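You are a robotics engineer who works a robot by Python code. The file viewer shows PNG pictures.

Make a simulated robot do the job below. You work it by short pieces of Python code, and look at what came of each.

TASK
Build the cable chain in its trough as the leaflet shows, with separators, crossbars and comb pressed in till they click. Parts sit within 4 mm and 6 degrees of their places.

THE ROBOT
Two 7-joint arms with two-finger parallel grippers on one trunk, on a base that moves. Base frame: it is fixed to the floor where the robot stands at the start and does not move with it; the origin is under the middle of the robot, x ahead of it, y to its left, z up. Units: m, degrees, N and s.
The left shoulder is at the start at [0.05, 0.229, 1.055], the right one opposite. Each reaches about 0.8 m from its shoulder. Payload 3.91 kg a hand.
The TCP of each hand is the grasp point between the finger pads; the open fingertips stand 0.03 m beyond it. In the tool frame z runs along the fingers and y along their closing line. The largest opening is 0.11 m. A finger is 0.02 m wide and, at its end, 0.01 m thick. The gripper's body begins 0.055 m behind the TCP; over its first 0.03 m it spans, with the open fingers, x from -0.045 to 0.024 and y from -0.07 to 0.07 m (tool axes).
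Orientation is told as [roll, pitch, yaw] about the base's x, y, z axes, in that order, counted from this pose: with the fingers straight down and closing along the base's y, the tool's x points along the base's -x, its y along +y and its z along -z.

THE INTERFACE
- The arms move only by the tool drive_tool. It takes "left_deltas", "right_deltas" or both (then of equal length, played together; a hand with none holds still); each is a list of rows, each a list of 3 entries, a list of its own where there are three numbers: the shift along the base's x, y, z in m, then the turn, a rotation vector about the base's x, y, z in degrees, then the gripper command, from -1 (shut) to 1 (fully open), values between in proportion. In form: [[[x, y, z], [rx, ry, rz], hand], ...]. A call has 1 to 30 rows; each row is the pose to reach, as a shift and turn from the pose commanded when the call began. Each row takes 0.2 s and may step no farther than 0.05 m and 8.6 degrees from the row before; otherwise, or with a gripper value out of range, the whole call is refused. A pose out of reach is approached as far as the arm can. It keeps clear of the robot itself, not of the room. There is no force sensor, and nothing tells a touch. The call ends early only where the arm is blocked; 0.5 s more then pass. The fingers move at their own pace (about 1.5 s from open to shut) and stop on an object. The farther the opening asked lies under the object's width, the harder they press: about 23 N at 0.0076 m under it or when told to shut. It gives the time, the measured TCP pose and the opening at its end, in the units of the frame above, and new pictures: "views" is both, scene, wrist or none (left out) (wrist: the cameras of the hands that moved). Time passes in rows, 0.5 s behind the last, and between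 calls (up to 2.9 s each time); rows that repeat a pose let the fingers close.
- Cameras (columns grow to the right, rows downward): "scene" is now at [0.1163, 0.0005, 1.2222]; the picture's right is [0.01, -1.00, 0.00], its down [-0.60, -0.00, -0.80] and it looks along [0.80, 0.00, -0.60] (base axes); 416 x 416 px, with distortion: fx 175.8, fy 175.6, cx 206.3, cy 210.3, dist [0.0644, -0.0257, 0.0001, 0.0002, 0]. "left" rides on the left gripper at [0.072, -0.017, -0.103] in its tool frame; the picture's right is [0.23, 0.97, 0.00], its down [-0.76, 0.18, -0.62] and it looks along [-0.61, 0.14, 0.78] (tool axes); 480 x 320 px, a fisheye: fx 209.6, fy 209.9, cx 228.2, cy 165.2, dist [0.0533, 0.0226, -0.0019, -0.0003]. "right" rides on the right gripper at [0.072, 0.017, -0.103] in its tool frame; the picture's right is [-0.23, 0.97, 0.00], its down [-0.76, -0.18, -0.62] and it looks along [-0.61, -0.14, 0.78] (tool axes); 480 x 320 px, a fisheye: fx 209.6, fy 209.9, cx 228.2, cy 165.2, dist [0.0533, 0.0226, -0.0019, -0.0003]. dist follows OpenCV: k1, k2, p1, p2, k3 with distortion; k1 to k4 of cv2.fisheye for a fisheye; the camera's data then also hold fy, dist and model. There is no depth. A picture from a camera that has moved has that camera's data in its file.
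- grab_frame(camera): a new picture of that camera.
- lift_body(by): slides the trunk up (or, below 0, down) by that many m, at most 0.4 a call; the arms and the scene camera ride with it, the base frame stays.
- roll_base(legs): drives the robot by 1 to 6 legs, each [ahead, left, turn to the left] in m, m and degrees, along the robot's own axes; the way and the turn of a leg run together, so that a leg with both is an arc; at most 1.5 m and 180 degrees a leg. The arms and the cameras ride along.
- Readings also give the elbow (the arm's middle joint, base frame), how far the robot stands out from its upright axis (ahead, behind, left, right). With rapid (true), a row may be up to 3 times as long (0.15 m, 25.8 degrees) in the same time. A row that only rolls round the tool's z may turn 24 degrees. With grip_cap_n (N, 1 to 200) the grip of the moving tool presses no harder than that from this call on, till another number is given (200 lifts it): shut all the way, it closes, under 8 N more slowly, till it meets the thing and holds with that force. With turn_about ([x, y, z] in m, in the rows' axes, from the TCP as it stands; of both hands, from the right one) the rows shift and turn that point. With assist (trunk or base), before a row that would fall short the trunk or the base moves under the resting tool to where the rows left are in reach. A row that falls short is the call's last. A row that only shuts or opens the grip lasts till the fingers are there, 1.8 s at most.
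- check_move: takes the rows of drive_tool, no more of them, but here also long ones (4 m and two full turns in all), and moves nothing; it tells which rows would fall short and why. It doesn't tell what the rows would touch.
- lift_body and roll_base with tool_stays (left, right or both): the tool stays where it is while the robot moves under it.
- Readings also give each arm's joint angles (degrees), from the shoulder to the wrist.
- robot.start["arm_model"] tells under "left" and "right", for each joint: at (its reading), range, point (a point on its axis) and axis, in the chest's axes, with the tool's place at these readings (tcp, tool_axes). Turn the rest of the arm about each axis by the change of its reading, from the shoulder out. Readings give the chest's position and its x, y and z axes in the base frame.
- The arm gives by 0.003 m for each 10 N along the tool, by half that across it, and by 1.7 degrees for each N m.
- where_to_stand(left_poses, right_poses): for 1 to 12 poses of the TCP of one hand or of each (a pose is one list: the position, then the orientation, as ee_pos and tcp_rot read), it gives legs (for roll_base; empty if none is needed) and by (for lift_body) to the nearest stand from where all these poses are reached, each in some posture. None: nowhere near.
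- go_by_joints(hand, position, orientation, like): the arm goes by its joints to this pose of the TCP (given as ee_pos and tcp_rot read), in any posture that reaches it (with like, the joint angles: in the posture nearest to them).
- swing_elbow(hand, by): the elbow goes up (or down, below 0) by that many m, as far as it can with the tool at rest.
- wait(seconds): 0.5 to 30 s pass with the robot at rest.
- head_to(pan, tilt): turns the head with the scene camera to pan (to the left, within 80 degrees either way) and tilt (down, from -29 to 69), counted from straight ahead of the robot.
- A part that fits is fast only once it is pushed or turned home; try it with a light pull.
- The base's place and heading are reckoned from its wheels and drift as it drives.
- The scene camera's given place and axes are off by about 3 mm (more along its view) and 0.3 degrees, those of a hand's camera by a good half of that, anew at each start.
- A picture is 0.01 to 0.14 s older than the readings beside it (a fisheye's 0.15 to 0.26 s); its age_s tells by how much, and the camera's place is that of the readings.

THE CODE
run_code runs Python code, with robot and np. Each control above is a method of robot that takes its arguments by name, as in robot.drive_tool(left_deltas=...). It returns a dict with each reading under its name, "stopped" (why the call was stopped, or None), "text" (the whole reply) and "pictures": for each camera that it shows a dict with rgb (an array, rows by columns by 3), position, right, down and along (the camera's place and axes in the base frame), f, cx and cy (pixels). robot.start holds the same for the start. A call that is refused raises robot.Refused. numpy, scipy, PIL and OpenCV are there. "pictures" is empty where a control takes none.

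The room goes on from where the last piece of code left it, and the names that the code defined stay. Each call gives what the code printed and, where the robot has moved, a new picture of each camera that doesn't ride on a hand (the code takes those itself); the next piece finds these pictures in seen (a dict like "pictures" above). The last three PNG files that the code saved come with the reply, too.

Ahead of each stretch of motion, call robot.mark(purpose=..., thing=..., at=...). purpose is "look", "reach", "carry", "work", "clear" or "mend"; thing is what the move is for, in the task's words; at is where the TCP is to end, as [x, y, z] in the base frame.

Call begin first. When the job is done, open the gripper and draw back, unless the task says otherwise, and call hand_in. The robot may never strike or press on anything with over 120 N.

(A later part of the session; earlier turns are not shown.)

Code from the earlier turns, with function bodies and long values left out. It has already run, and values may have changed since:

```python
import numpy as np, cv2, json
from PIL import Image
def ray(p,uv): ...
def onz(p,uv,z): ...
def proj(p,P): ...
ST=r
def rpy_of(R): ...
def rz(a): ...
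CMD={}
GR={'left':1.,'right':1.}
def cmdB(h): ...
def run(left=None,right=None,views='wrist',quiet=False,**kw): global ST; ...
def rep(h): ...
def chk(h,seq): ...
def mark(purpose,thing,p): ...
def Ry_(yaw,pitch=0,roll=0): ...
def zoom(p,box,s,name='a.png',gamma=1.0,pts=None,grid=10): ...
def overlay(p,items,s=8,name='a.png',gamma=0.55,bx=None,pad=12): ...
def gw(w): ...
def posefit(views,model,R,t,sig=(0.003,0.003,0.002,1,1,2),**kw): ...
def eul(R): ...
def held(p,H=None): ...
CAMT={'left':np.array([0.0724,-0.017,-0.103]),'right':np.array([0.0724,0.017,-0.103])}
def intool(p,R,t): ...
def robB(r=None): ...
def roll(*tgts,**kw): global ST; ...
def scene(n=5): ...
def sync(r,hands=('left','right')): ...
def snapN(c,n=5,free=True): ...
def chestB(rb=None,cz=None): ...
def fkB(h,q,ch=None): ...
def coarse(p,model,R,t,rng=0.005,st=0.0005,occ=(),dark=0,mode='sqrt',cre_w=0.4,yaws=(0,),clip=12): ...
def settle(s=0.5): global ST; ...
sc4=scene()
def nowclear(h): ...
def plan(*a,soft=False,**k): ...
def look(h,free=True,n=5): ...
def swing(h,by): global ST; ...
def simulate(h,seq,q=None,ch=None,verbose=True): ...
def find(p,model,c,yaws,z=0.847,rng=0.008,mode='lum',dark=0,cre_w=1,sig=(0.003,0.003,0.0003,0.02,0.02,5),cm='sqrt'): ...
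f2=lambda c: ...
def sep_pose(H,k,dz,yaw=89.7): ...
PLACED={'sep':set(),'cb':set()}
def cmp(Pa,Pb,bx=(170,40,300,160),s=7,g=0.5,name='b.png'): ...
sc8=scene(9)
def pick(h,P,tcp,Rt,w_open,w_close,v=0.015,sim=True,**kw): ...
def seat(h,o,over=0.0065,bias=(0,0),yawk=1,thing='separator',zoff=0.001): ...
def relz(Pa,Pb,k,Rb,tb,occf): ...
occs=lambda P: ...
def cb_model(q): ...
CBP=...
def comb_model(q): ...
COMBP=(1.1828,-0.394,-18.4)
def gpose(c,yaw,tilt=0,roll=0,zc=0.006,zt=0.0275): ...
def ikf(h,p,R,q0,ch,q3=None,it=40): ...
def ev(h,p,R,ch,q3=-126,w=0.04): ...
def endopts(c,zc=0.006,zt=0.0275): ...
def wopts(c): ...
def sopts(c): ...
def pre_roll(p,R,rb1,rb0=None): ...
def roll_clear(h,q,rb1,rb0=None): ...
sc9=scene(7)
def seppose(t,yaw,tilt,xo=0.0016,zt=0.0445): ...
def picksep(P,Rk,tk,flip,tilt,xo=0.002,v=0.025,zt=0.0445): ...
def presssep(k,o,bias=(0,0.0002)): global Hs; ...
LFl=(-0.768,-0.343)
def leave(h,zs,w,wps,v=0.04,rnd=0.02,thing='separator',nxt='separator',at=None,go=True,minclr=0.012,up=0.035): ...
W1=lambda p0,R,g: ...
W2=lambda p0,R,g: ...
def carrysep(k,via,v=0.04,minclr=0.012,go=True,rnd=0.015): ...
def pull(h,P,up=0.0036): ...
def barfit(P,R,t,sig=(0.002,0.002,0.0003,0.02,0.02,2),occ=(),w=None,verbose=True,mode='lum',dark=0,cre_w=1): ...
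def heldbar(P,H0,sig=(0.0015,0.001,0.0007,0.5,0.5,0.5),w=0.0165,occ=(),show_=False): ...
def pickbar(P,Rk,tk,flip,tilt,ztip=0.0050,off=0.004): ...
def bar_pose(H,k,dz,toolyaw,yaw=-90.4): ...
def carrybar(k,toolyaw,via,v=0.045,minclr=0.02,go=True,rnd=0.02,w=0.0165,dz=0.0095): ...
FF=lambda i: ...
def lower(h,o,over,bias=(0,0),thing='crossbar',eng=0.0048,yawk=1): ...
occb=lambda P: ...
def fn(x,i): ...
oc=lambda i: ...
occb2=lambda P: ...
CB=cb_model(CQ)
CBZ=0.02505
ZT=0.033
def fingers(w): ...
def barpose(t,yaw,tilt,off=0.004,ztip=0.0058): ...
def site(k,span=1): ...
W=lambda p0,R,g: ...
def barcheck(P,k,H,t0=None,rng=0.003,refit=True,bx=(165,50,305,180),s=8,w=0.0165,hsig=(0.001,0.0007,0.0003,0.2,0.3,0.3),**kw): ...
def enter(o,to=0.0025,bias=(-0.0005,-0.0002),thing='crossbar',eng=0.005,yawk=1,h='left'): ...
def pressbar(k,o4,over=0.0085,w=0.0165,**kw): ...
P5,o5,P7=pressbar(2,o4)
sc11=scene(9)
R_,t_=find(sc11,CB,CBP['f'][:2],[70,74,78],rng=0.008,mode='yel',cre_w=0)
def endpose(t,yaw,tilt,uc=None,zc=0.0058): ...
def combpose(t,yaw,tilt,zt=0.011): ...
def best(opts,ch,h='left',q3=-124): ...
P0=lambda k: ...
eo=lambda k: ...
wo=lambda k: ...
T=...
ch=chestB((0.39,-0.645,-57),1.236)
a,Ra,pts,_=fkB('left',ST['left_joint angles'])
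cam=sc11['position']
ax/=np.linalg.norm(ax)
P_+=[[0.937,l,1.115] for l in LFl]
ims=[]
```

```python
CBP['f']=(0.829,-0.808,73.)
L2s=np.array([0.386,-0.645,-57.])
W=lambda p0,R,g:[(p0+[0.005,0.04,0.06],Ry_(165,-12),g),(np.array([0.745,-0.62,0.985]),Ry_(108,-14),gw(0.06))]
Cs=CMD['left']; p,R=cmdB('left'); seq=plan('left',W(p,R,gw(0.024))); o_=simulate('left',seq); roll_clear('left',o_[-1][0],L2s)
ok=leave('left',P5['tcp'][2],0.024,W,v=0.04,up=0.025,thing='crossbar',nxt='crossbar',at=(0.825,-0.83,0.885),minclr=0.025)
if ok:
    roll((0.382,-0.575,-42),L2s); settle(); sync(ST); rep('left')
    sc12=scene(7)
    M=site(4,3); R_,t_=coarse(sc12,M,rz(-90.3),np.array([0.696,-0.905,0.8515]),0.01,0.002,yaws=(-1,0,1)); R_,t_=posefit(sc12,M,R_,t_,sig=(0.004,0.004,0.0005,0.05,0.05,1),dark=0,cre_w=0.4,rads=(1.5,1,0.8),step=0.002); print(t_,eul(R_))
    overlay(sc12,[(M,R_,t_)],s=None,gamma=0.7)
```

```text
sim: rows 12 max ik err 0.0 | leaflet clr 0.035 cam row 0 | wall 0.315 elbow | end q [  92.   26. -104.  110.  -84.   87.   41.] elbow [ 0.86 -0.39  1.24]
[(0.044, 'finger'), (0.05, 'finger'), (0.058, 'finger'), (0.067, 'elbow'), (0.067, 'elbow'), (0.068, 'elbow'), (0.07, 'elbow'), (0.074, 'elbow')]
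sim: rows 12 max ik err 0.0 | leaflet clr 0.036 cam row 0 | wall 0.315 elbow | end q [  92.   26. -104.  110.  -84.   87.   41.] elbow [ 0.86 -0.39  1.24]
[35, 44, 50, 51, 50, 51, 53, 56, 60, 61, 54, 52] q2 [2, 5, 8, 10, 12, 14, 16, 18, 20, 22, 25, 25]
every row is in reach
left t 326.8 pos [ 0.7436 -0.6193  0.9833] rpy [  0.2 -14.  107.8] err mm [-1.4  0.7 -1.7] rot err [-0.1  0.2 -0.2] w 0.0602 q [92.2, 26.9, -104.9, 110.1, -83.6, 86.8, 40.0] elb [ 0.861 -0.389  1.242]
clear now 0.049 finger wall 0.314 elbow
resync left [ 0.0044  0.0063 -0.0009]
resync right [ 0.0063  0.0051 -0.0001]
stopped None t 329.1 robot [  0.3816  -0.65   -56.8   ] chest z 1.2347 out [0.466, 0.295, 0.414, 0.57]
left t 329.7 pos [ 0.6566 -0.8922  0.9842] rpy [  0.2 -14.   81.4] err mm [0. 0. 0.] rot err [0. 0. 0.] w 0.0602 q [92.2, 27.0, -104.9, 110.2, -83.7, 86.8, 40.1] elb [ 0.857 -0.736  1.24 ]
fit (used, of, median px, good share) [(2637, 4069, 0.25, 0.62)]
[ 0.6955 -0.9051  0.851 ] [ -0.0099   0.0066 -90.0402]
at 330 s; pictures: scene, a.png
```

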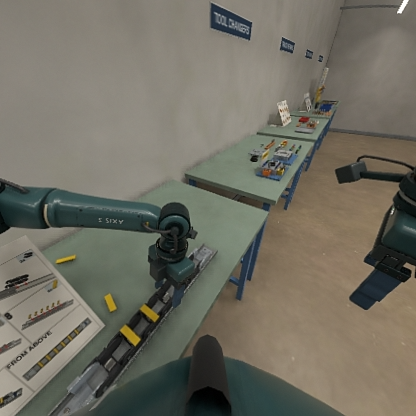

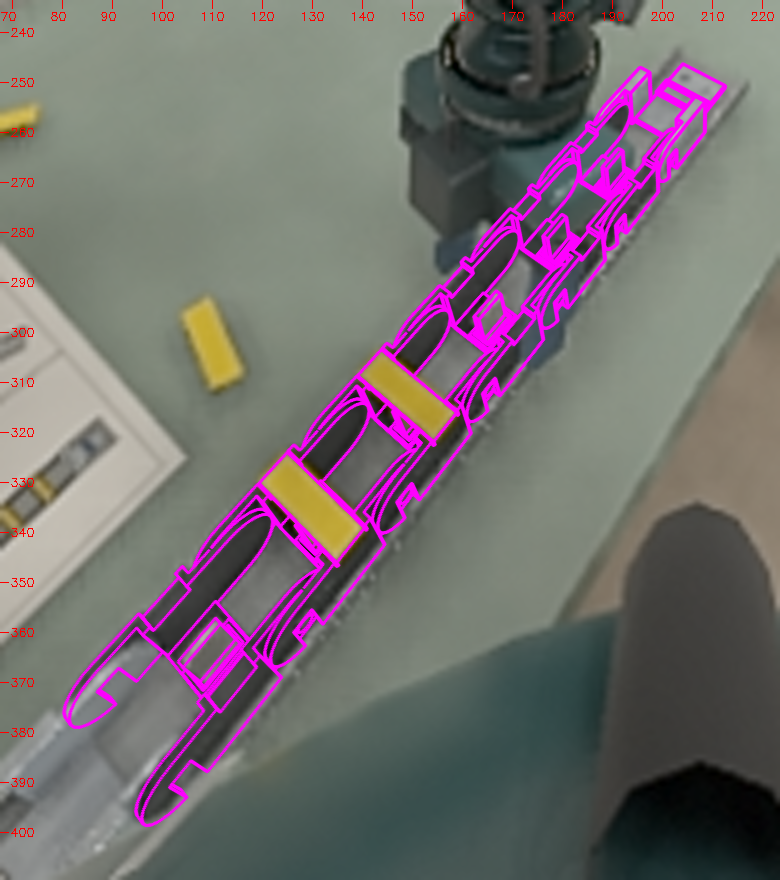

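```python
for k in'fb':
    R_,t_=find(sc12,CB,CBP[k][:2],[CBP[k][2]+a for a in(-3,0,3)],rng=0.008,mode='yel',cre_w=0); print(k,t_)
    if k=='f': CBP[k]=(t_[0],t_[1],eul(R_)[2])
print('leaflet corner',onz(sc12,np.array([[104.5,325.]]),0.849))
ch=chestB()
for k,tls in(('a',(-15,-20)),('b',(-13,-17)),('c',(-15,-20)),('f',(-20,))):
    for tl in tls: print(k,tl,ev('left',*endpose(P0(k),CBP[k][2],tl),ch,-124,0.07))
for tl in(-10,-13,-16): print('comb',tl,ev('left',*combpose([*COMBP[:2],0.847],COMBP[2],tl,0.013),ch,-124,0.045))
for k in(1,4,5,6):
    for y in(90,-90): print(k,y,ev('left',*endpose(np.array([0.696,-0.725-0.06*(k-1),0.8515+CBZ]),y,-18),ch,-115,0.06))
for y in(90,-90): print('eb',y,ev('left',*combpose([0.696,-1.111,0.855],y,-12),ch,-115,0.04))
```

```text
found [ 0.8305 -0.8083  0.847 ] 74.3 [(198, 198, 0.08, 1.0)]
f [ 0.8305 -0.8083  0.847 ]
found [ 1.1082 -0.8144  0.847 ] -33.4 [(200, 210, 0.18, 0.9)]
b [ 1.1082 -0.8144  0.847 ]
leaflet corner [[ 0.7893 -0.7651  0.849 ]]
a -15 (0.022, 'fore', [87, 66, -124, 56, -79, 47, -142], 0.044)
a -20 (0.018, 'fore', [87, 69, -124, 62, -89, 42, -134], 0.051)
b -13 (0.014, 'fore', [89, 57, -124, 62, -79, 47, -152], 0.092)
b -17 (0.01, 'fore', [89, 59, -124, 67, -85, 43, -147], 0.096)
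c -15 (0.018, 'fore', [82, 84, -124, 50, -67, 44, -159], 0.027)
c -20 (0.011, 'fore', [84, 87, -124, 57, -77, 39, -151], 0.034)
f -20 (0.017, 'finger', [91, 45, -124, 102, -93, 77, 8], 0.273)
comb -10 (0.013, 'fore', [68, 84, -124, 32, -34, 52, 150], 0.021)
comb -13 (0.014, 'fore', [71, 88, -124, 38, -38, 48, 152], 0.026)
comb -16 (0.012, 'fore', [74, 91, -124, 43, -40, 43, 153], 0.031)
1 90 (0.019, 'elbow', [82, 52, -115, 133, -100, 82, 49], 0.268)
1 -90 None
4 90 (0.066, 'elbow', [89, 24, -115, 96, -81, 79, 35], 0.322)
4 -90 (0.03, 'elbow', [86, 44, -115, 124, -125, 58, -122], 0.276)
5 90 (0.087, 'elbow', [89, 14, -115, 79, -76, 80, 28], 0.356)
5 -90 (0.045, 'elbow', [88, 35, -115, 112, -117, 55, -125], 0.293)
6 90 (0.124, 'elbow', [87, 4, -115, 59, -72, 83, 18], 0.401)
6 -90 (0.062, 'elbow', [89, 26, -115, 98, -109, 52, -131], 0.317)
eb 90 None
eb -90 (0.103, 'elbow', [86, 8, -115, 67, -89, 54, -151], 0.381)
at 330 s; pictures: none, as the robot has not moved
```

```python
LFl=(-0.766,-0.343)
for rb in[(0.388,-0.675,-59),(0.388,-0.69,-60)]:
    ch=chestB(rb); print(rb,[ (k,ev('left',*endpose(P0(k),CBP[k][2],-15),ch,-124,0.07)[::2]) for k in'abc'],ev('left',*combpose([*COMBP[:2],0.847],COMBP[2],-12,0.013),ch,-124,0.045),ev('left',*combpose([0.696,-1.111,0.855],90,-12),ch,-110,0.04))
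pg,Rg=endpose(P0('f'),CBP['f'][2],-20); ph=pg+[0,0,0.028]; print(pg)
p,R=cmdB('left')
seq=plan('left',[(ph+[-0.03,-0.012,0.03],Rg,gw(0.072)),(ph,Rg,gw(0.072))],v=0.04,rnd=0.02); o_=simulate('left',seq); r=chk('left',seq)
if min(a[3][0] for a in o_)>0.015:
    mark('reach','crossbar',pg); run(left=seq,views='none'); nowclear('left')
    P1=look('left'); Rk,tk=find(P1,CB,CBP['f'][:2],[71,74,77],rng=0.005,mode='yel',cre_w=0); Rk,tk=barfit(P1,Rk,tk)
    overlay(P1,[(CB,Rk,tk)],s=6,bx=(140,40,330,190),gamma=0.7,name='a.png')
```

```text
(0.388, -0.675, -59) [('a', (0.026, [88, 74, -124, 63, -83, 46, -141])), ('b', (0.016, [90, 67, -124, 72, -87, 45, -147])), ('c', (0.02, [81, 90, -124, 52, -65, 43, -163]))] (0.018, 'fore', [61, 89, -124, 34, -24, 49, 143], 0.024) (0.159, 'elbow', [81, -2, -110, 41, -78, 82, 12], 0.434)
(0.388, -0.69, -60) [('a', (0.026, [88, 78, -124, 64, -84, 46, -142])), ('b', (0.016, [91, 71, -124, 75, -89, 45, -148])), ('c', (0.02, [79, 92, -124, 50, -61, 42, -167]))] (0.015, 'fore', [49, 87, -124, 29, -8, 51, 136], 0.024) (0.146, 'elbow', [82, 3, -110, 52, -79, 80, 17], 0.409)
[ 0.8283 -0.8153  0.8872]
sim: rows 7 max ik err 0.0 | leaflet clr 0.026 finger row 6 | wall 0.269 elbow | end q [  89.   49. -116.  105.  -95.   85.    8.] elbow [ 0.906 -0.624  1.223]
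every row is in reach
left t 331.8 pos [ 0.8284 -0.8137  0.9147] rpy [  0.1 -19.9  74.2] err mm [ 0.1  1.6 -0.5] rot err [-0.1  0.1 -0.1] w 0.0713 q [87.8, 49.4, -114.3, 105.0, -95.6, 85.0, 8.1] elb [ 0.905 -0.622  1.224]
clear now 0.027 finger wall 0.27 elbow
found [ 0.8306 -0.8071  0.8467] 74.1 [(206, 208, 0.13, 0.96)]
bar [ 0.8305 -0.8071  0.8464] [-0.   0.  74.1] [(393, 398, 0.16, 0.94)] | by colour alone [ 0.8306 -0.8069  0.8464] [-0.   0.  74.1]
at 332 s; pictures: scene, a.png
```

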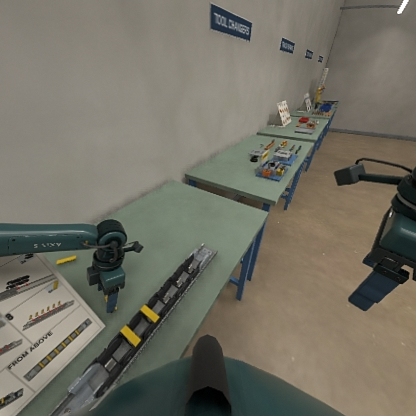

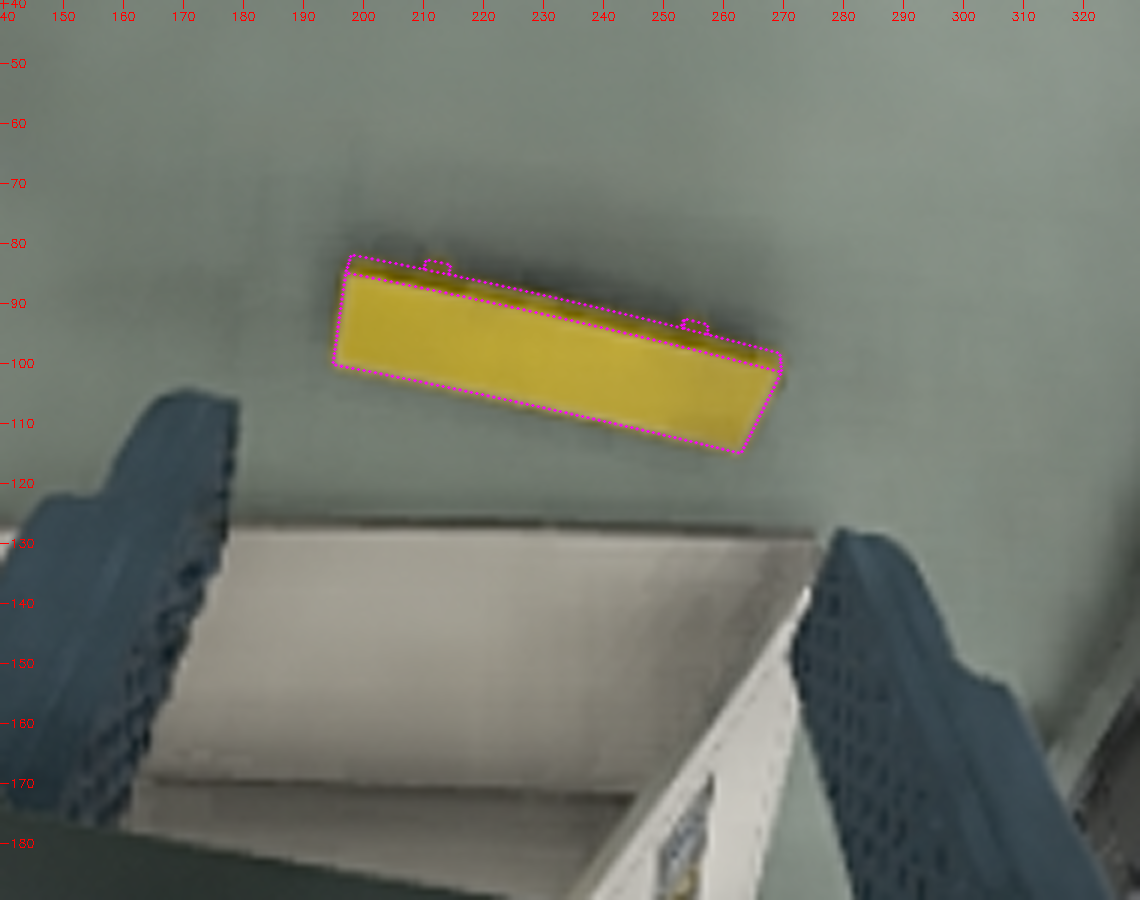

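```python
def cornerinfo(H):
    Rm,t=H; s=1
    c=(np.array([0.010,0,ZT])-t)@Rm; c2=(np.array([-0.010,0,ZT])-t)@Rm
    d=(c2-c); far=c+d*(0.00995-c[2])/d[2]
    print('finger corner in the bar frame: u %.1f z %.1f mm; tip edge reaches shoulder height at u %.1f'%(c[0]*1000,c[2]*1000,far[0]*1000))
def pickend(P,Rk,tk,tilt,zc=0.0064,v=0.012):
    tk=np.r_[tk[:2],0.847]; pg,Rg=endpose(tk,eul(Rk)[2],tilt,zc=zc); mark('reach','crossbar',pg)
    pick('left',P,pg,Rg,0.068,0.04,v=v); nowclear('left')
    P2=look('left',free=False); H0=(Rg.T@Rk,(tk-pg)@Rg); print('planned',(H0[1]*1000).round(1),'tcp z',pg[2].round(4),'is',P2['tcp'][2].round(4))
    H0=(H0[0],(tk+[0,0,pg[2]-P2['tcp'][2]]-pg)@Rg)
    H=heldbar(P2,H0,w=0.0592,sig=(0.0015,0.0015,0.0007,0.7,0.7,0.5)); overlay(P2,[(CB,*held(P2,H))],s=8,bx=(165,80,305,170),gamma=0.7); cornerinfo(H); return P2,(H0[0],H[1])
P2,Hb=pickend(P1,Rk,tk,-20)
```

```text
sim: rows 4 max ik err 0.0 | leaflet clr 0.017 finger row 3 | wall 0.27 elbow | end q [  85.   48. -116.  103.  -98.   82.    8.] elbow [ 0.904 -0.629  1.21 ]
left t 334.8 pos [ 0.8292 -0.8113  0.8893] rpy [  0.1 -19.8  74.1] err mm [0.8 2.2 1.5] rot err [-0.2  0.1  0.1] w 0.0568 q [84.6, 48.5, -115.2, 102.9, -97.9, 82.2, 7.8] elb [ 0.907 -0.623  1.209]
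clear now 0.018 finger wall 0.271 elbow
planned [ 7.7 -0.2 40.6] tcp z 0.8878 is 0.8883
bar [ 0.8312 -0.8054  0.8476] [ 0.1 -0.8 74.2] [(363, 377, 0.22, 0.89)] | by colour alone [ 0.8312 -0.8053  0.8475] [-0.   0.  74.2]
in tool mm [ 7.05 -0.03 40.72] rot [-0.09 -1.01 -0.09]
finger corner in the bar frame: u -5.3 z 6.3 mm; tip edge reaches shoulder height at u 5.2
at 335 s; pictures: scene, a.png
```

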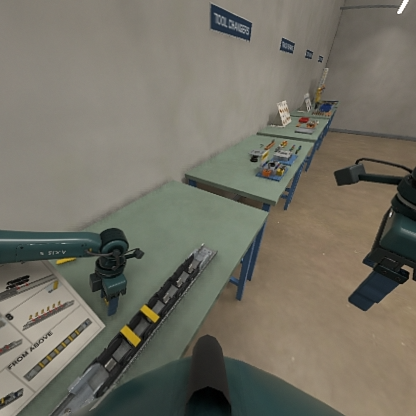

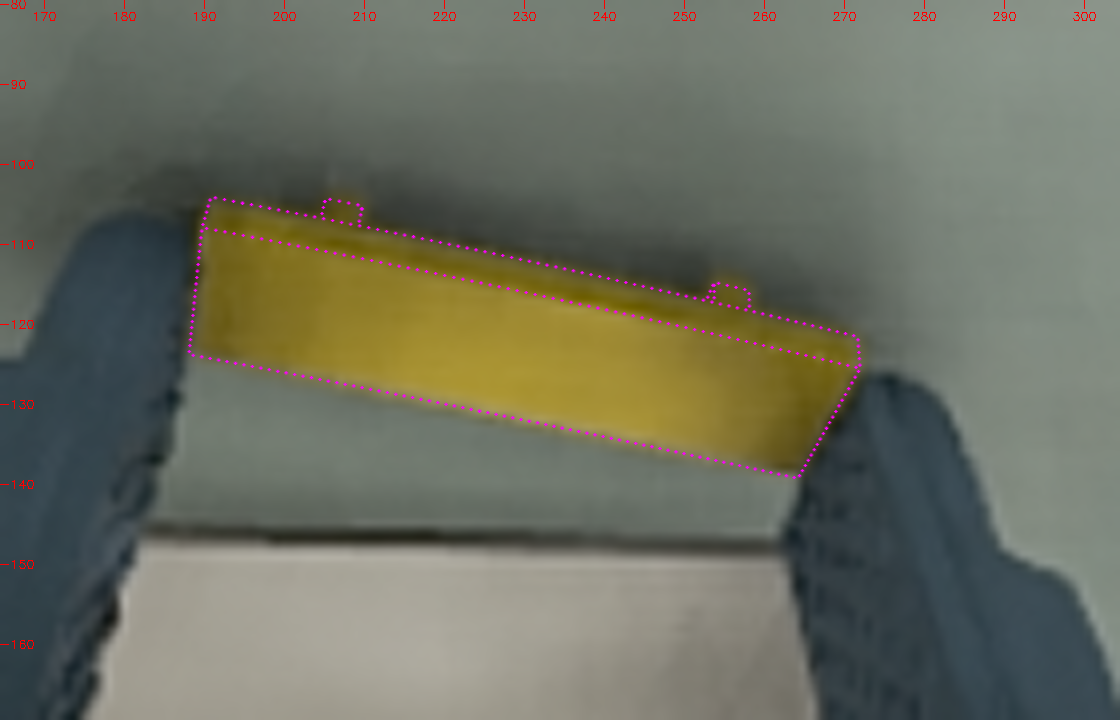

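```python
Hb=(Hb[0],np.array([0.0072,-0.0001,0.0408])); CHo=np.array([0.6962,-0.7255,0.8515])
tp,Rp=bar_pose(Hb,1,0,90)
for rb in(robB(),(0.388,-0.675,-59)):
    print([ (q3,ev('left',tp,Rp,chestB(rb),q3,0.06)) for q3 in(-108,-116,-124,-134)])
p,R=cmdB('left')
V=lambda tp,Rp:[(p+[0,-0.002,0.025],R),(p+[-0.03,-0.008,0.055],R),(np.r_[tp[:2]+[0.025,-0.03],0.96],Rp)]
seq,o_=carrybar(1,90,V,v=0.03,go=False,w=0.0592,dz=0.0085); print([int(a[0][2]) for a in o_],[a[2].round(3).tolist() for a in o_[-2:]])
```

```text
[(-108, (0.004, 'elbow', [76, 52, -108, 131, -101, 87, 47], 0.27)), (-116, (0.023, 'elbow', [83, 51, -116, 131, -99, 83, 48], 0.269)), (-124, (0.045, 'elbow', [90, 48, -124, 131, -97, 77, 49], 0.27)), (-134, (0.06, 'finger', [98, 43, -134, 131, -93, 69, 49], 0.276))]
[(-108, (-0.004, 'elbow', [72, 58, -108, 137, -105, 88, 50], 0.26)), (-116, (0.013, 'elbow', [80, 57, -116, 137, -103, 83, 51], 0.258)), (-124, (0.032, 'elbow', [87, 55, -124, 137, -102, 79, 52], 0.257)), (-134, (0.06, 'finger', [96, 50, -134, 137, -100, 72, 53], 0.26))]
[ 0.6961 -0.7327  0.9259] [  0.0008 -20.0004  89.5997]
sim: rows 10 max ik err 0.0 | leaflet clr 0.02 finger row 0 | wall 0.267 elbow | end q [  84.   52. -116.  132.  -98.   84.   48.] elbow [ 0.907 -0.612  1.21 ]
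[19, 28, 38, 32, 34, 47, 45, 40, 30, 26] held 0.022
[[0.72, -0.76, 0.958], [0.704, -0.742, 0.952], [0.696, -0.733, 0.935], [0.696, -0.733, 0.926]]
every row is in reach
[-114, -113, -112, -112, -112, -111, -111, -113, -114, -115] [[0.907, -0.61, 1.215], [0.907, -0.612, 1.21]]
at 335 s; pictures: scene
```

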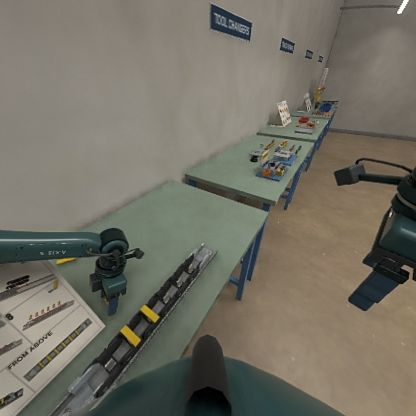

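```python
mark('carry','crossbar',tp); run(left=seq,views='none'); c=nowclear('left')
if c[0]<0.024: swing('left',0.02); nowclear('left')
P3=look('left'); BXE=(160,60,310,180)
o=barcheck(P3,1,Hb,w=0.0592,bx=BXE,hsig=(0.001,0.001,0.0003,0.3,0.5,0.3)); zoom(P3,BXE,8,'b.png',0.55)
```

```text
left t 337.6 pos [ 0.6948 -0.7315  0.9256] rpy [ -0.2 -20.   89.4] err mm [-1.3  1.2 -0.3] rot err [-0.  -0.2 -0.3] w 0.0568 q [86.9, 50.8, -116.6, 133.0, -96.4, 83.6, 49.0] elb [ 0.904 -0.616  1.21 ]
clear now 0.028 elbow wall 0.268 elbow
bar [ 0.6949 -0.7259  0.8856] [-0.3 -0.2 89.4] [(346, 375, 0.25, 0.81)] | by colour alone [ 0.6951 -0.7257  0.8855] [-0.3  0.  89.4]
in tool mm [ 7.3   0.13 40.56] rot [ 0.1  -0.29 -0.15]
site [ 0.6969 -0.7257  0.85  ] [  0.01  -0.06 -90.29] [(1664, 1889, 0.32, 0.73)]
fit (used, of, median px, good share) [(1383, 1603, 0.27, 0.73)]
link [ 0.6968 -0.7256  0.8497] [  0.45  -0.12 -90.29] 
bar [ 0.6949 -0.7259  0.8856] [-0.3 -0.2 89.4] tcp [ 0.6948 -0.7328  0.9262] bar-seat mm [-1.73 -0.31 10.85]
at 338 s; pictures: scene, a.png, b.png
```

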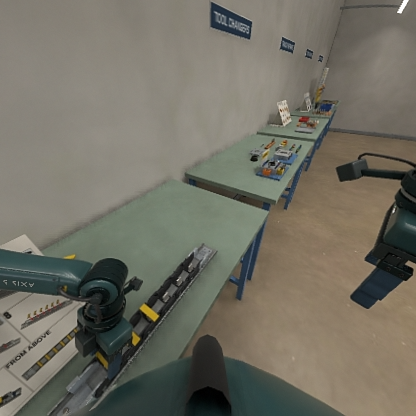

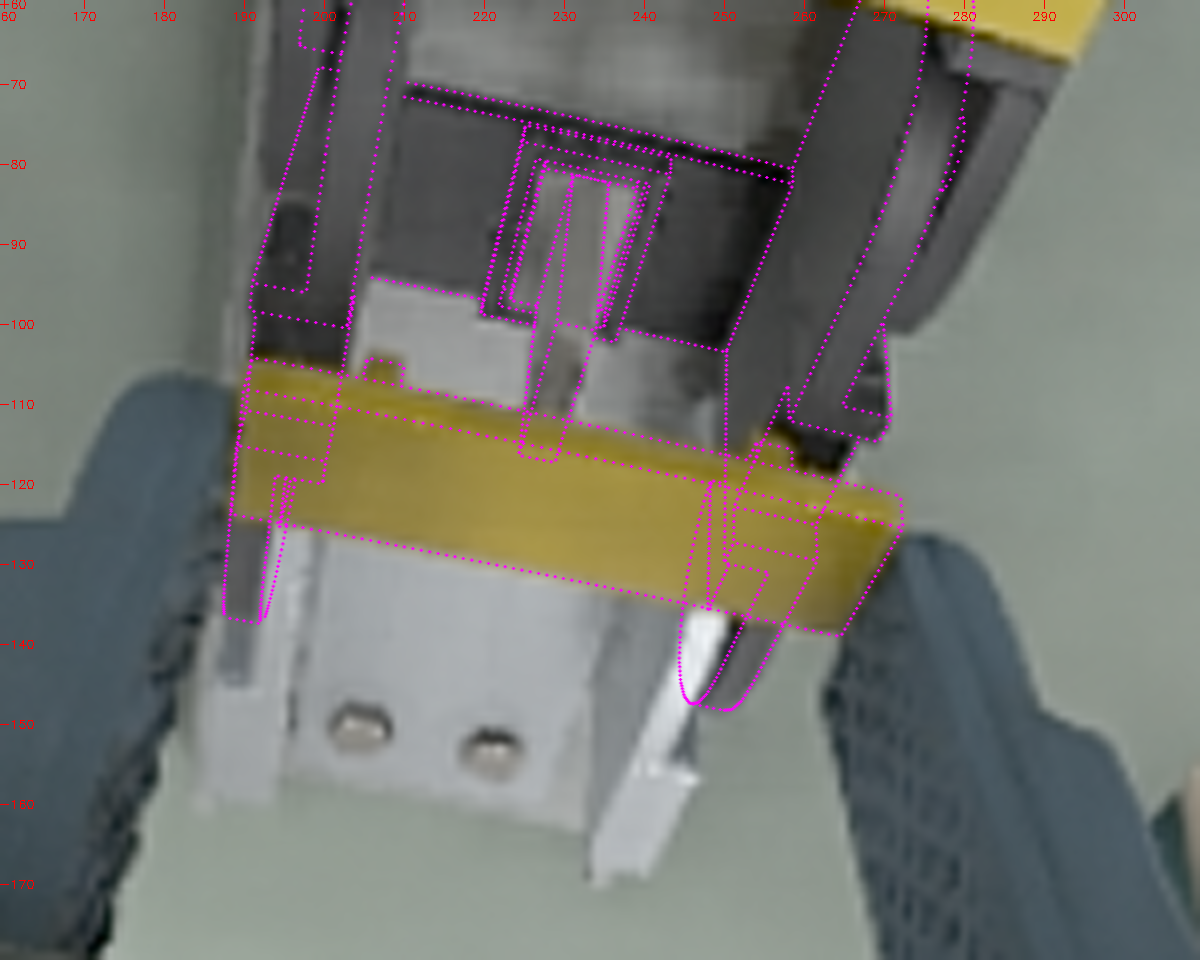

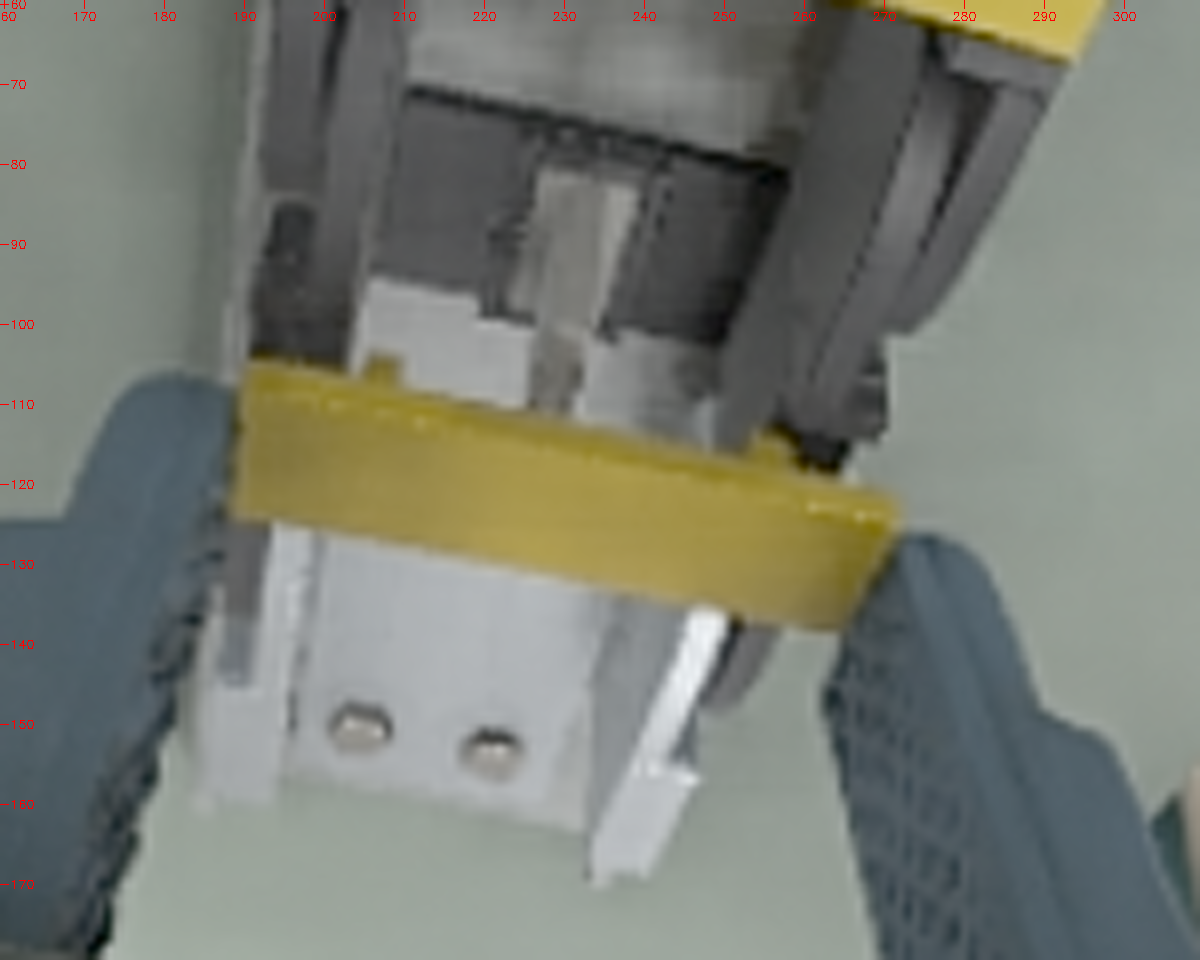

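```python
def along_ray(P,o,dz):
    """the offset if the bar is truly dz over its seat: slide the link along the line of sight"""
    Rh,th,Rb,tb,d=o; v=tb+[0,0,0.03]-P['position']; v=v/v[2]; return d-v*(d[2]-dz)
Hb=(Hb[0],intool(P3,o[0],o[1])[1])
d=along_ray(P3,o,0.0092); print(d*1000)
P4=enter((*o[:4],d),to=0.003,bias=(0,0)); nowclear('left')
o4=barcheck(P4,1,Hb,t0=o[3],rng=0.001,w=0.0592,bx=BXE,hsig=(0.001,0.001,0.0003,0.3,0.5,0.3)); zoom(P4,BXE,8,'b.png',0.55)
kin=P4['tcp'][2]-P2['tcp'][2]-0.0293; print('kinematic dz',kin*1000,along_ray(P4,o4,kin)*1000)
```

```text
[-1.9135  1.2211  9.2   ]
left t 339.2 pos [ 0.6991 -0.7328  0.9216] rpy [ -0.  -19.9  89.8] err mm [1.7 1.2 1.8] rot err [-0.1 -0.  -0.1] w 0.0568 q [86.3, 50.9, -116.8, 131.9, -96.8, 83.0, 48.4] elb [ 0.906 -0.612  1.209]
force about 5 N
clear now 0.026 elbow wall 0.268 elbow
bar [ 0.6982 -0.7268  0.8808] [-0.1 -0.1 89.8] [(365, 375, 0.21, 0.87)] | by colour alone [ 0.6984 -0.7265  0.8807] [-0.2  0.1 89.8]
in tool mm [ 7.4   0.18 40.42] rot [ 0.02 -0.27 -0.1 ]
site [ 0.6981 -0.7253  0.8505] [  0.03   0.04 -90.64] [(1651, 1834, 0.33, 0.75)]
fit (used, of, median px, good share) [(1326, 1499, 0.29, 0.73)]
link [ 0.6982 -0.7251  0.8502] [  0.47   0.25 -91.23] 
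bar [ 0.6982 -0.7268  0.8808] [-0.1 -0.1 89.8] tcp [ 0.6983 -0.7335  0.9213] bar-seat mm [ 0.3  -1.57  5.52]
kinematic dz 3.6980078778882026 [0.0279 0.2221 3.698 ]
at 340 s; pictures: scene, a.png, b.png
```

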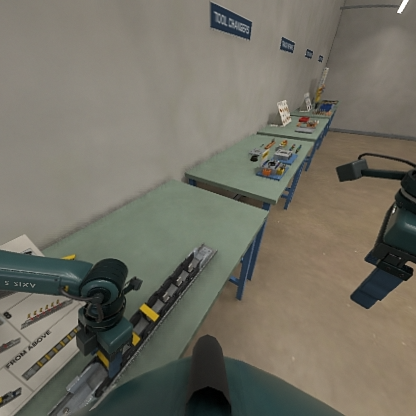

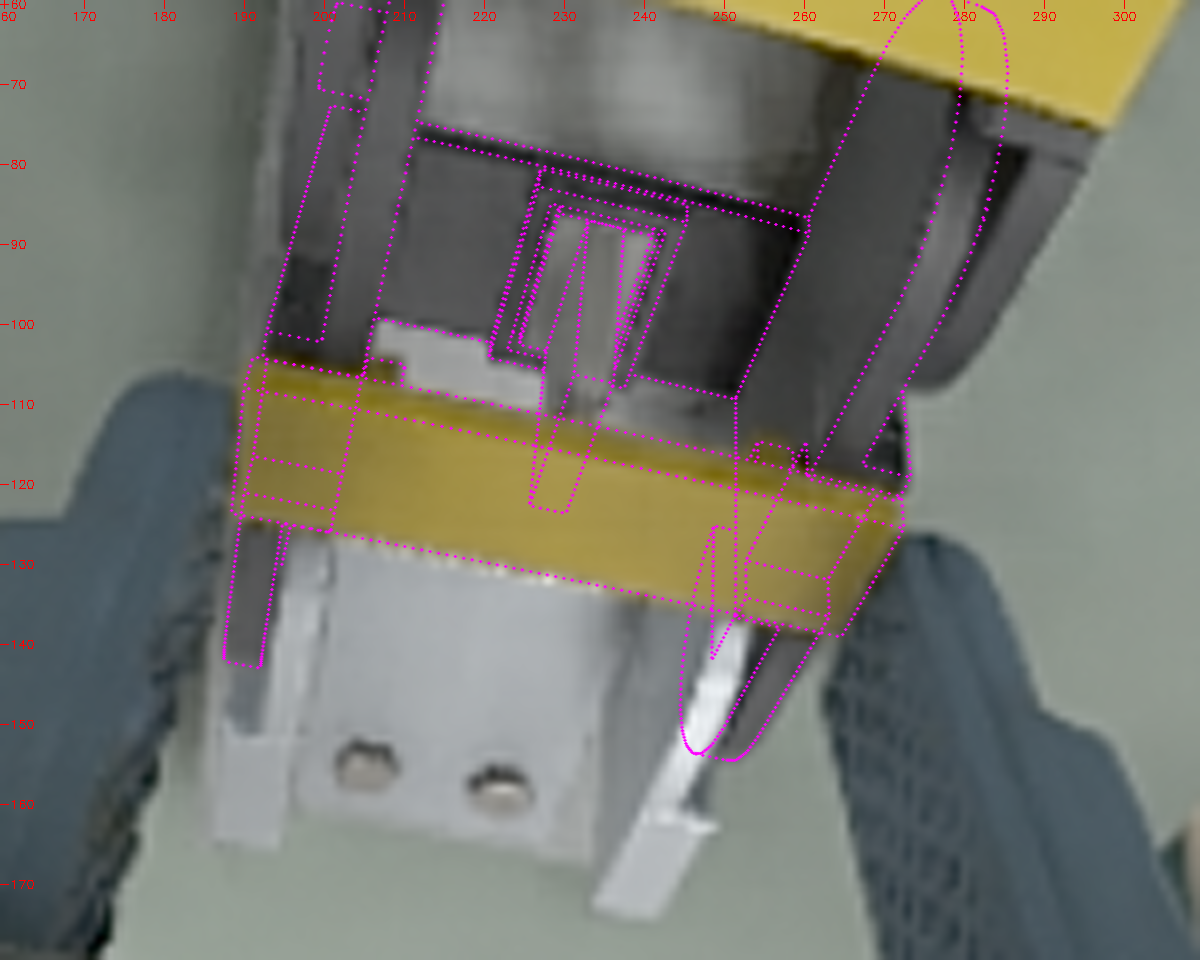

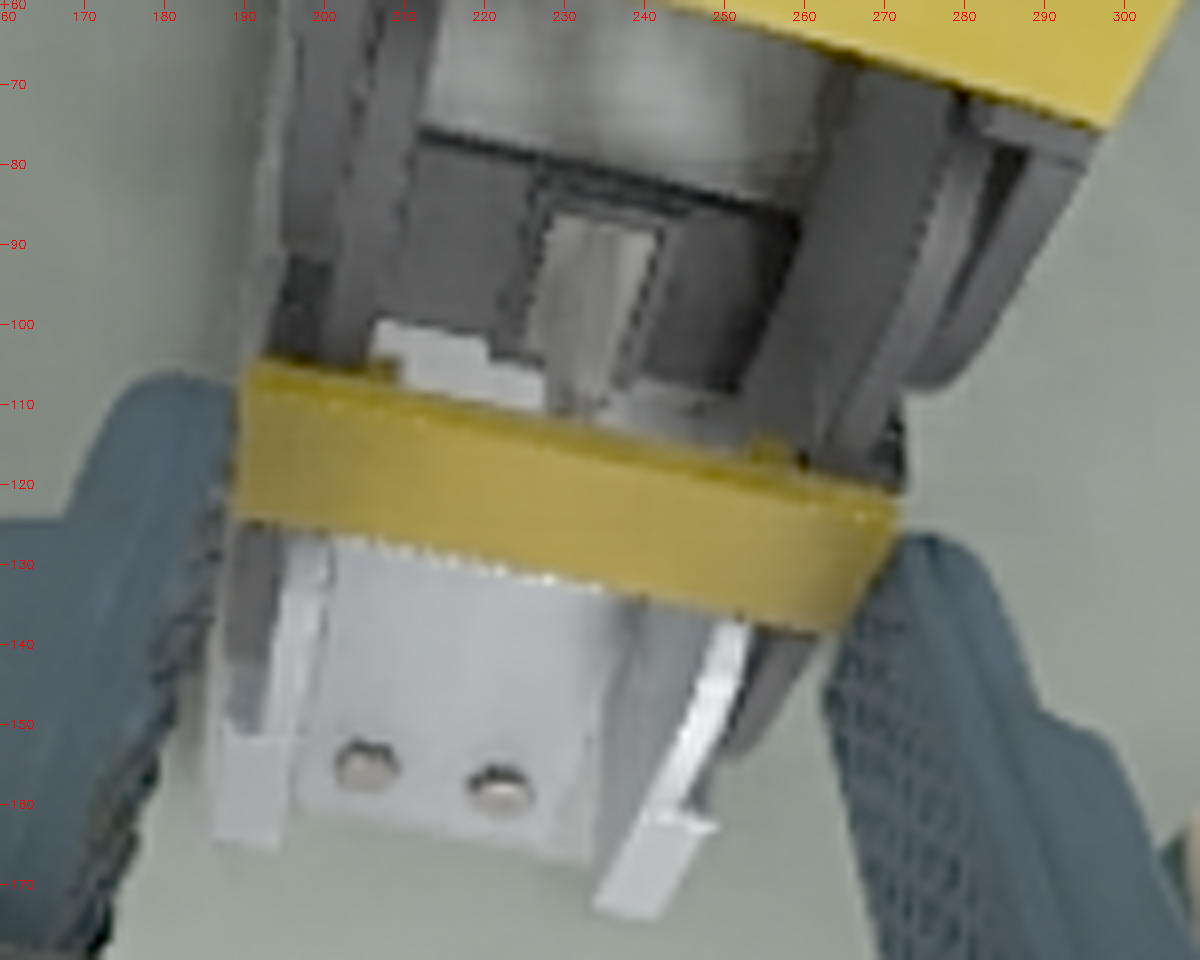

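```python
p,R=cmdB('left'); g=GR['left']; R=rz(-0.3)@R
run(left=[(p+[0,0.0006,0],R,g),(p+[0,0.0011,-0.0004],R,g),(p+[0,0.0013,-0.001],R,g)],views='none'); P4b=look('left',free=False); print('force',(P4b['tcp'][2]-cmdB('left')[0][2])/0.0003)
o4b=barcheck(P4b,1,Hb,t0=o[3],rng=0.001,w=0.0592,bx=BXE,hsig=(0.001,0.001,0.0003,0.3,0.5,0.3)); cmp(P4,P4b,BXE,s=6)
kin=P4b['tcp'][2]-P2['tcp'][2]-0.0293; print('kinematic dz',kin*1000,along_ray(P4b,o4b,kin)*1000)
```

```text
left t 340.4 pos [ 0.6991 -0.7324  0.9216] rpy [  0.  -19.8  89.9] err mm [1.7 0.3 2.8] rot err [-0.2  0.   0.3] w 0.0568 q [86.3, 51.1, -116.8, 132.1, -97.1, 83.0, 48.5] elb [ 0.909 -0.612  1.209]
force 8.363858040473978
bar [ 0.6982 -0.7263  0.8806] [-0.   0.1 89.8] [(365, 375, 0.22, 0.89)] | by colour alone [ 0.6984 -0.7262  0.8807] [-0.2  0.3 89.8]
in tool mm [ 7.38  0.16 40.58] rot [-0.05 -0.13 -0.01]
site [ 0.698  -0.725   0.8505] [  0.03  -0.05 -90.6 ] [(1708, 1858, 0.35, 0.76)]
fit (used, of, median px, good share) [(1359, 1508, 0.34, 0.72)]
link [ 0.6981 -0.725   0.8501] [  0.56   0.1  -90.99] 
bar [ 0.6982 -0.7263  0.8806] [-0.   0.1 89.8] tcp [ 0.6983 -0.7331  0.9213] bar-seat mm [ 0.33 -1.28  5.48]
kinematic dz 3.7083065212526396 [0.0742 0.4528 3.7083]
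at 341 s; pictures: scene, a.png, b.png
```

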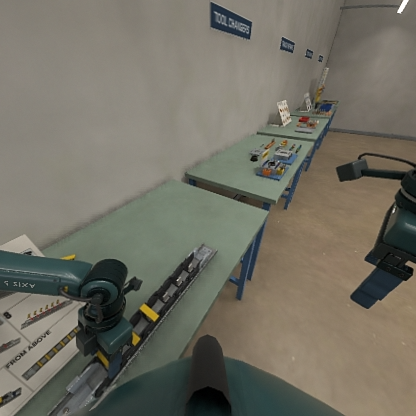

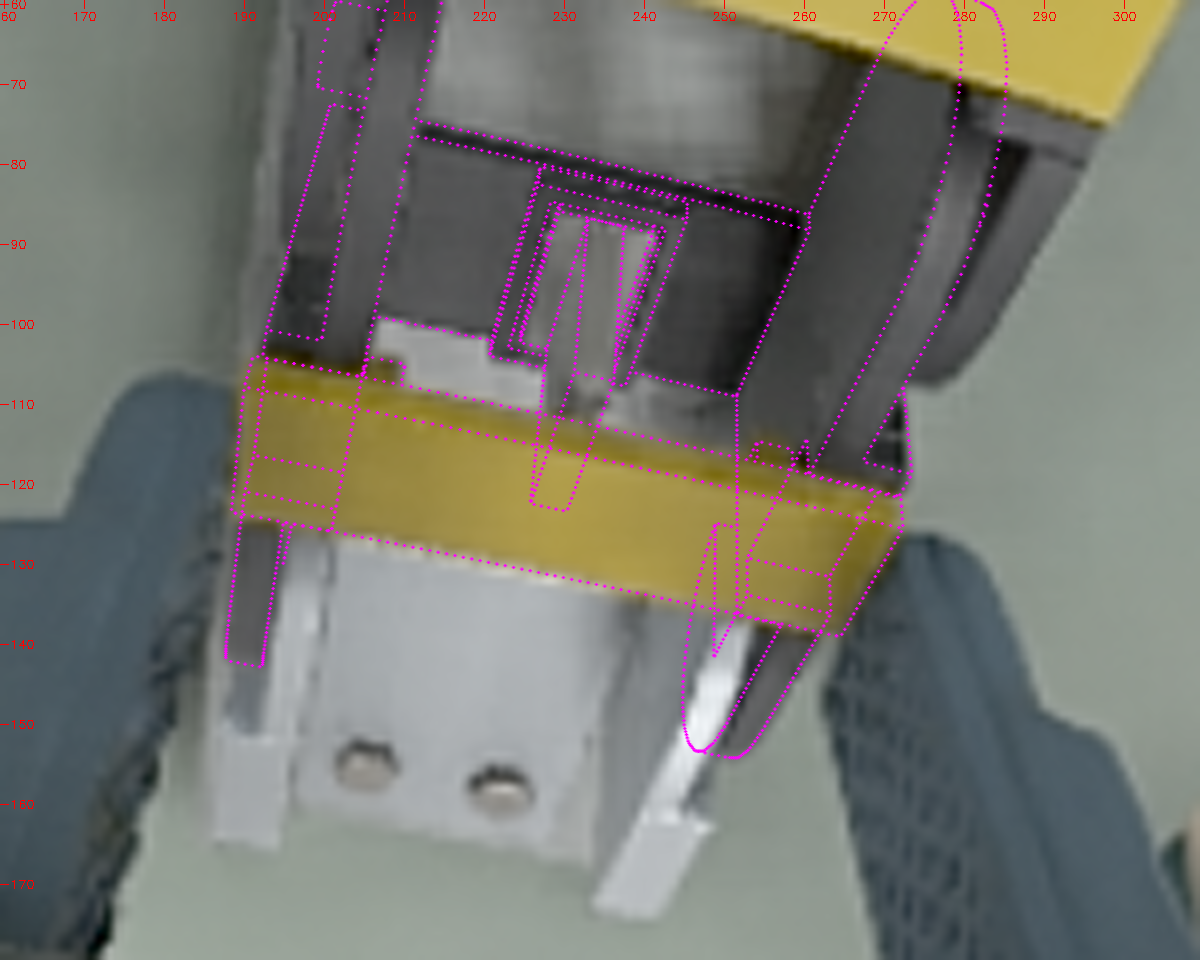

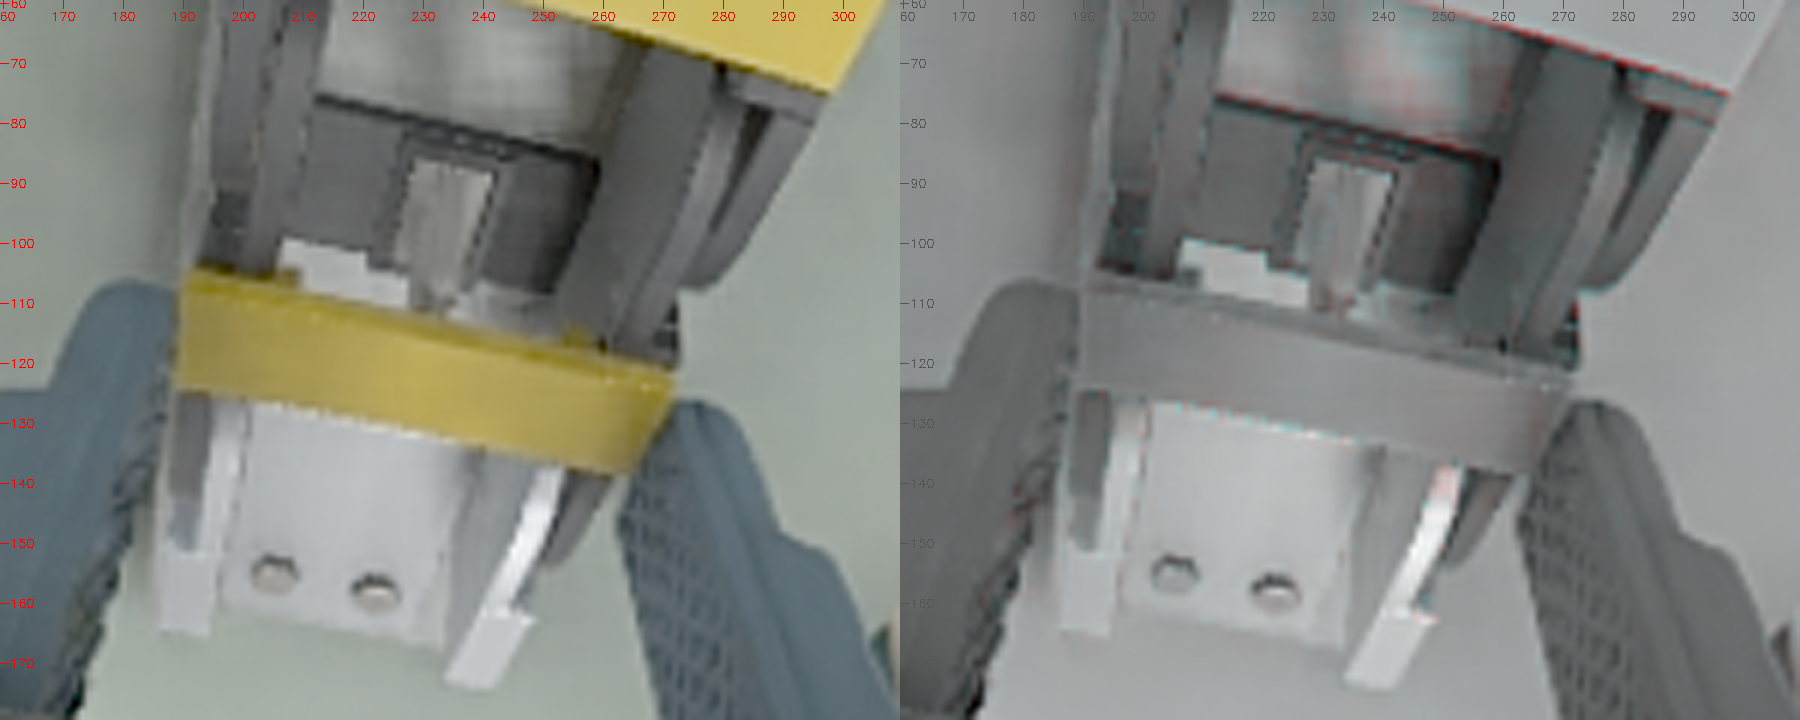

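```python
import inspect
Pn=snapN('left',7,False)
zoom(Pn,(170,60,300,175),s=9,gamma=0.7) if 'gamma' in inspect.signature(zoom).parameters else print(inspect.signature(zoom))
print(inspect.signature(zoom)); print(Pn['tcp'],cmdB('left')[0], rpy_of(Pn['R']))
on=barcheck(Pn,1,Hb,t0=o4b[3],rng=0.001,w=0.0592,bx=BXE)
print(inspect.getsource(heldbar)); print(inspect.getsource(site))
```

```text
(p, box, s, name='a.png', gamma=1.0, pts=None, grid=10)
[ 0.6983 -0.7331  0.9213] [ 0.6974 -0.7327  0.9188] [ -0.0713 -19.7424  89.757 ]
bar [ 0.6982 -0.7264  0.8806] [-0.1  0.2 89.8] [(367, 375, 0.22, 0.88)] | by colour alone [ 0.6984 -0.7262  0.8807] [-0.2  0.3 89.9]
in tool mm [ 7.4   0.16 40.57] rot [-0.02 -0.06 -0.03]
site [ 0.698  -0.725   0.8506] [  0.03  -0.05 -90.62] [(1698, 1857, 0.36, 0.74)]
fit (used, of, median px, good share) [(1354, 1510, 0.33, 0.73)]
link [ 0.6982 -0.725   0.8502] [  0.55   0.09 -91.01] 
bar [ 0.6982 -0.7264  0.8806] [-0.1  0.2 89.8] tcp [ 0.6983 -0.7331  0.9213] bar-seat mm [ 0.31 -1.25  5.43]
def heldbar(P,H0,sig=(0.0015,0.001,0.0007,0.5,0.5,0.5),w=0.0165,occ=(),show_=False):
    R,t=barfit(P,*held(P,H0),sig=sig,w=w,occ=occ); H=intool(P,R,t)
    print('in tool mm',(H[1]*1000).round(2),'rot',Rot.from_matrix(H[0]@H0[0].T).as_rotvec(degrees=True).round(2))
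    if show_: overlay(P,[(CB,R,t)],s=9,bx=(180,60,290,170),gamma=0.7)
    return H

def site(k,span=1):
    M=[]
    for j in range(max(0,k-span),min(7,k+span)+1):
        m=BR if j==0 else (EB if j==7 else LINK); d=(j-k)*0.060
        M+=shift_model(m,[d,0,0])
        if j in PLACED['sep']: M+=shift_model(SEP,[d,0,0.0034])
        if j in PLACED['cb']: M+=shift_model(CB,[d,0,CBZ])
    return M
at 341 s; pictures: a.png
```

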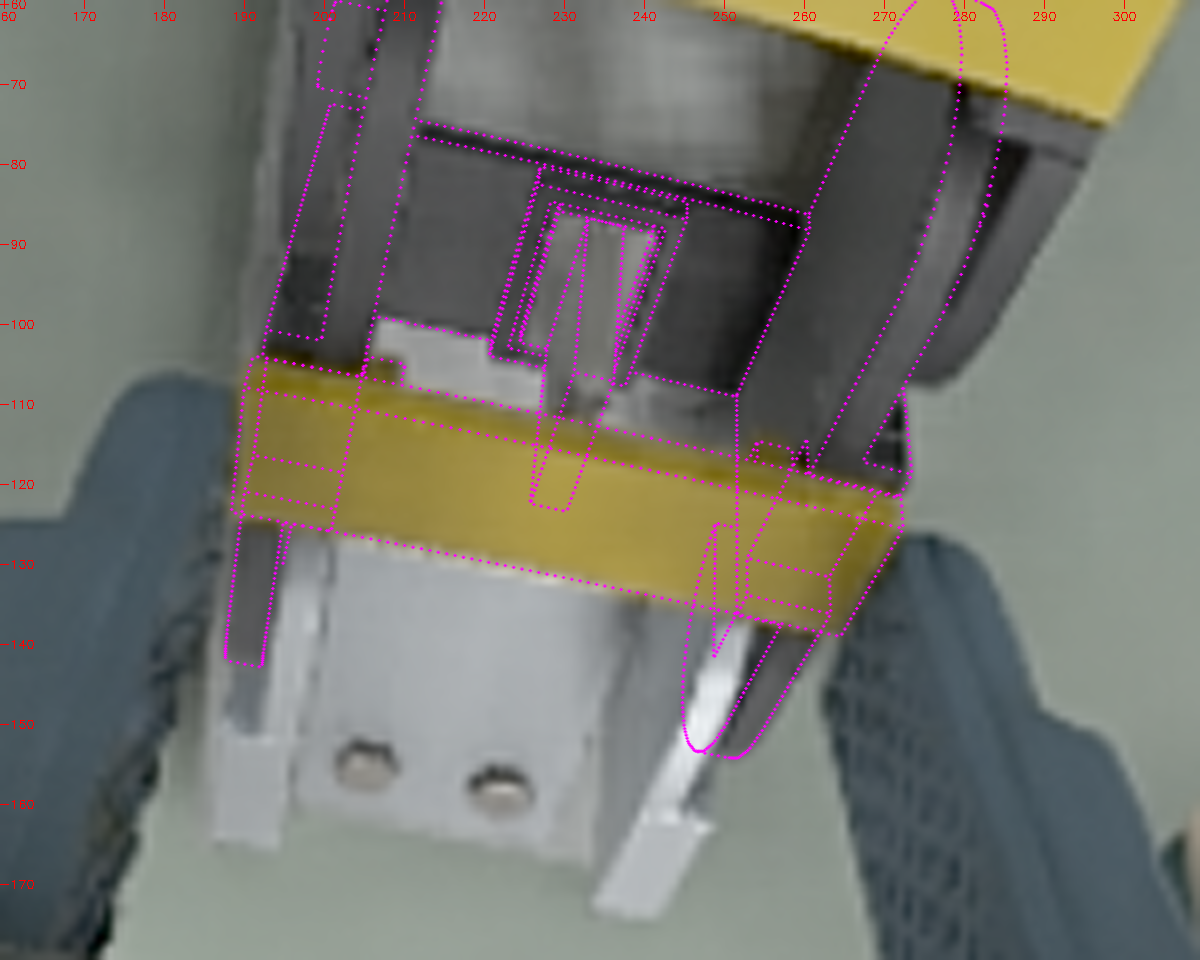

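```python
zoom(Pn,(180,85,225,135),s=20,gamma=0.55,name='a.png')
zoom(Pn,(240,100,285,150),s=20,gamma=0.55,name='b.png')
zoom(P3,(175,65,290,165),s=9,gamma=0.55,name='c.png')
print(P3['tcp'],o[4]*1000, Pn['position'], Pn['along'])
print([ (m[0],np.round(m[1],4),np.round(m[2],4)) if len(m)>2 else m for m in CB][:3] if len(str(CB))<3000 else len(CB))
```

```text
[ 0.6948 -0.7328  0.9262] [-1.726  -0.3131 10.8462] [ 0.7147 -0.8361  0.9938] [-0.1386  0.8367 -0.5298]
Traceback (most recent call last):
  File "code204", line 5, in <module>
    print([ (m[0],np.round(m[1],4),np.round(m[2],4)) if len(m)>2 else m for m in CB][:3] if len(str(CB))<3000 else len(CB))
             ~^^^
KeyError: 0
at 341 s; pictures: a.png, b.png, c.png
```

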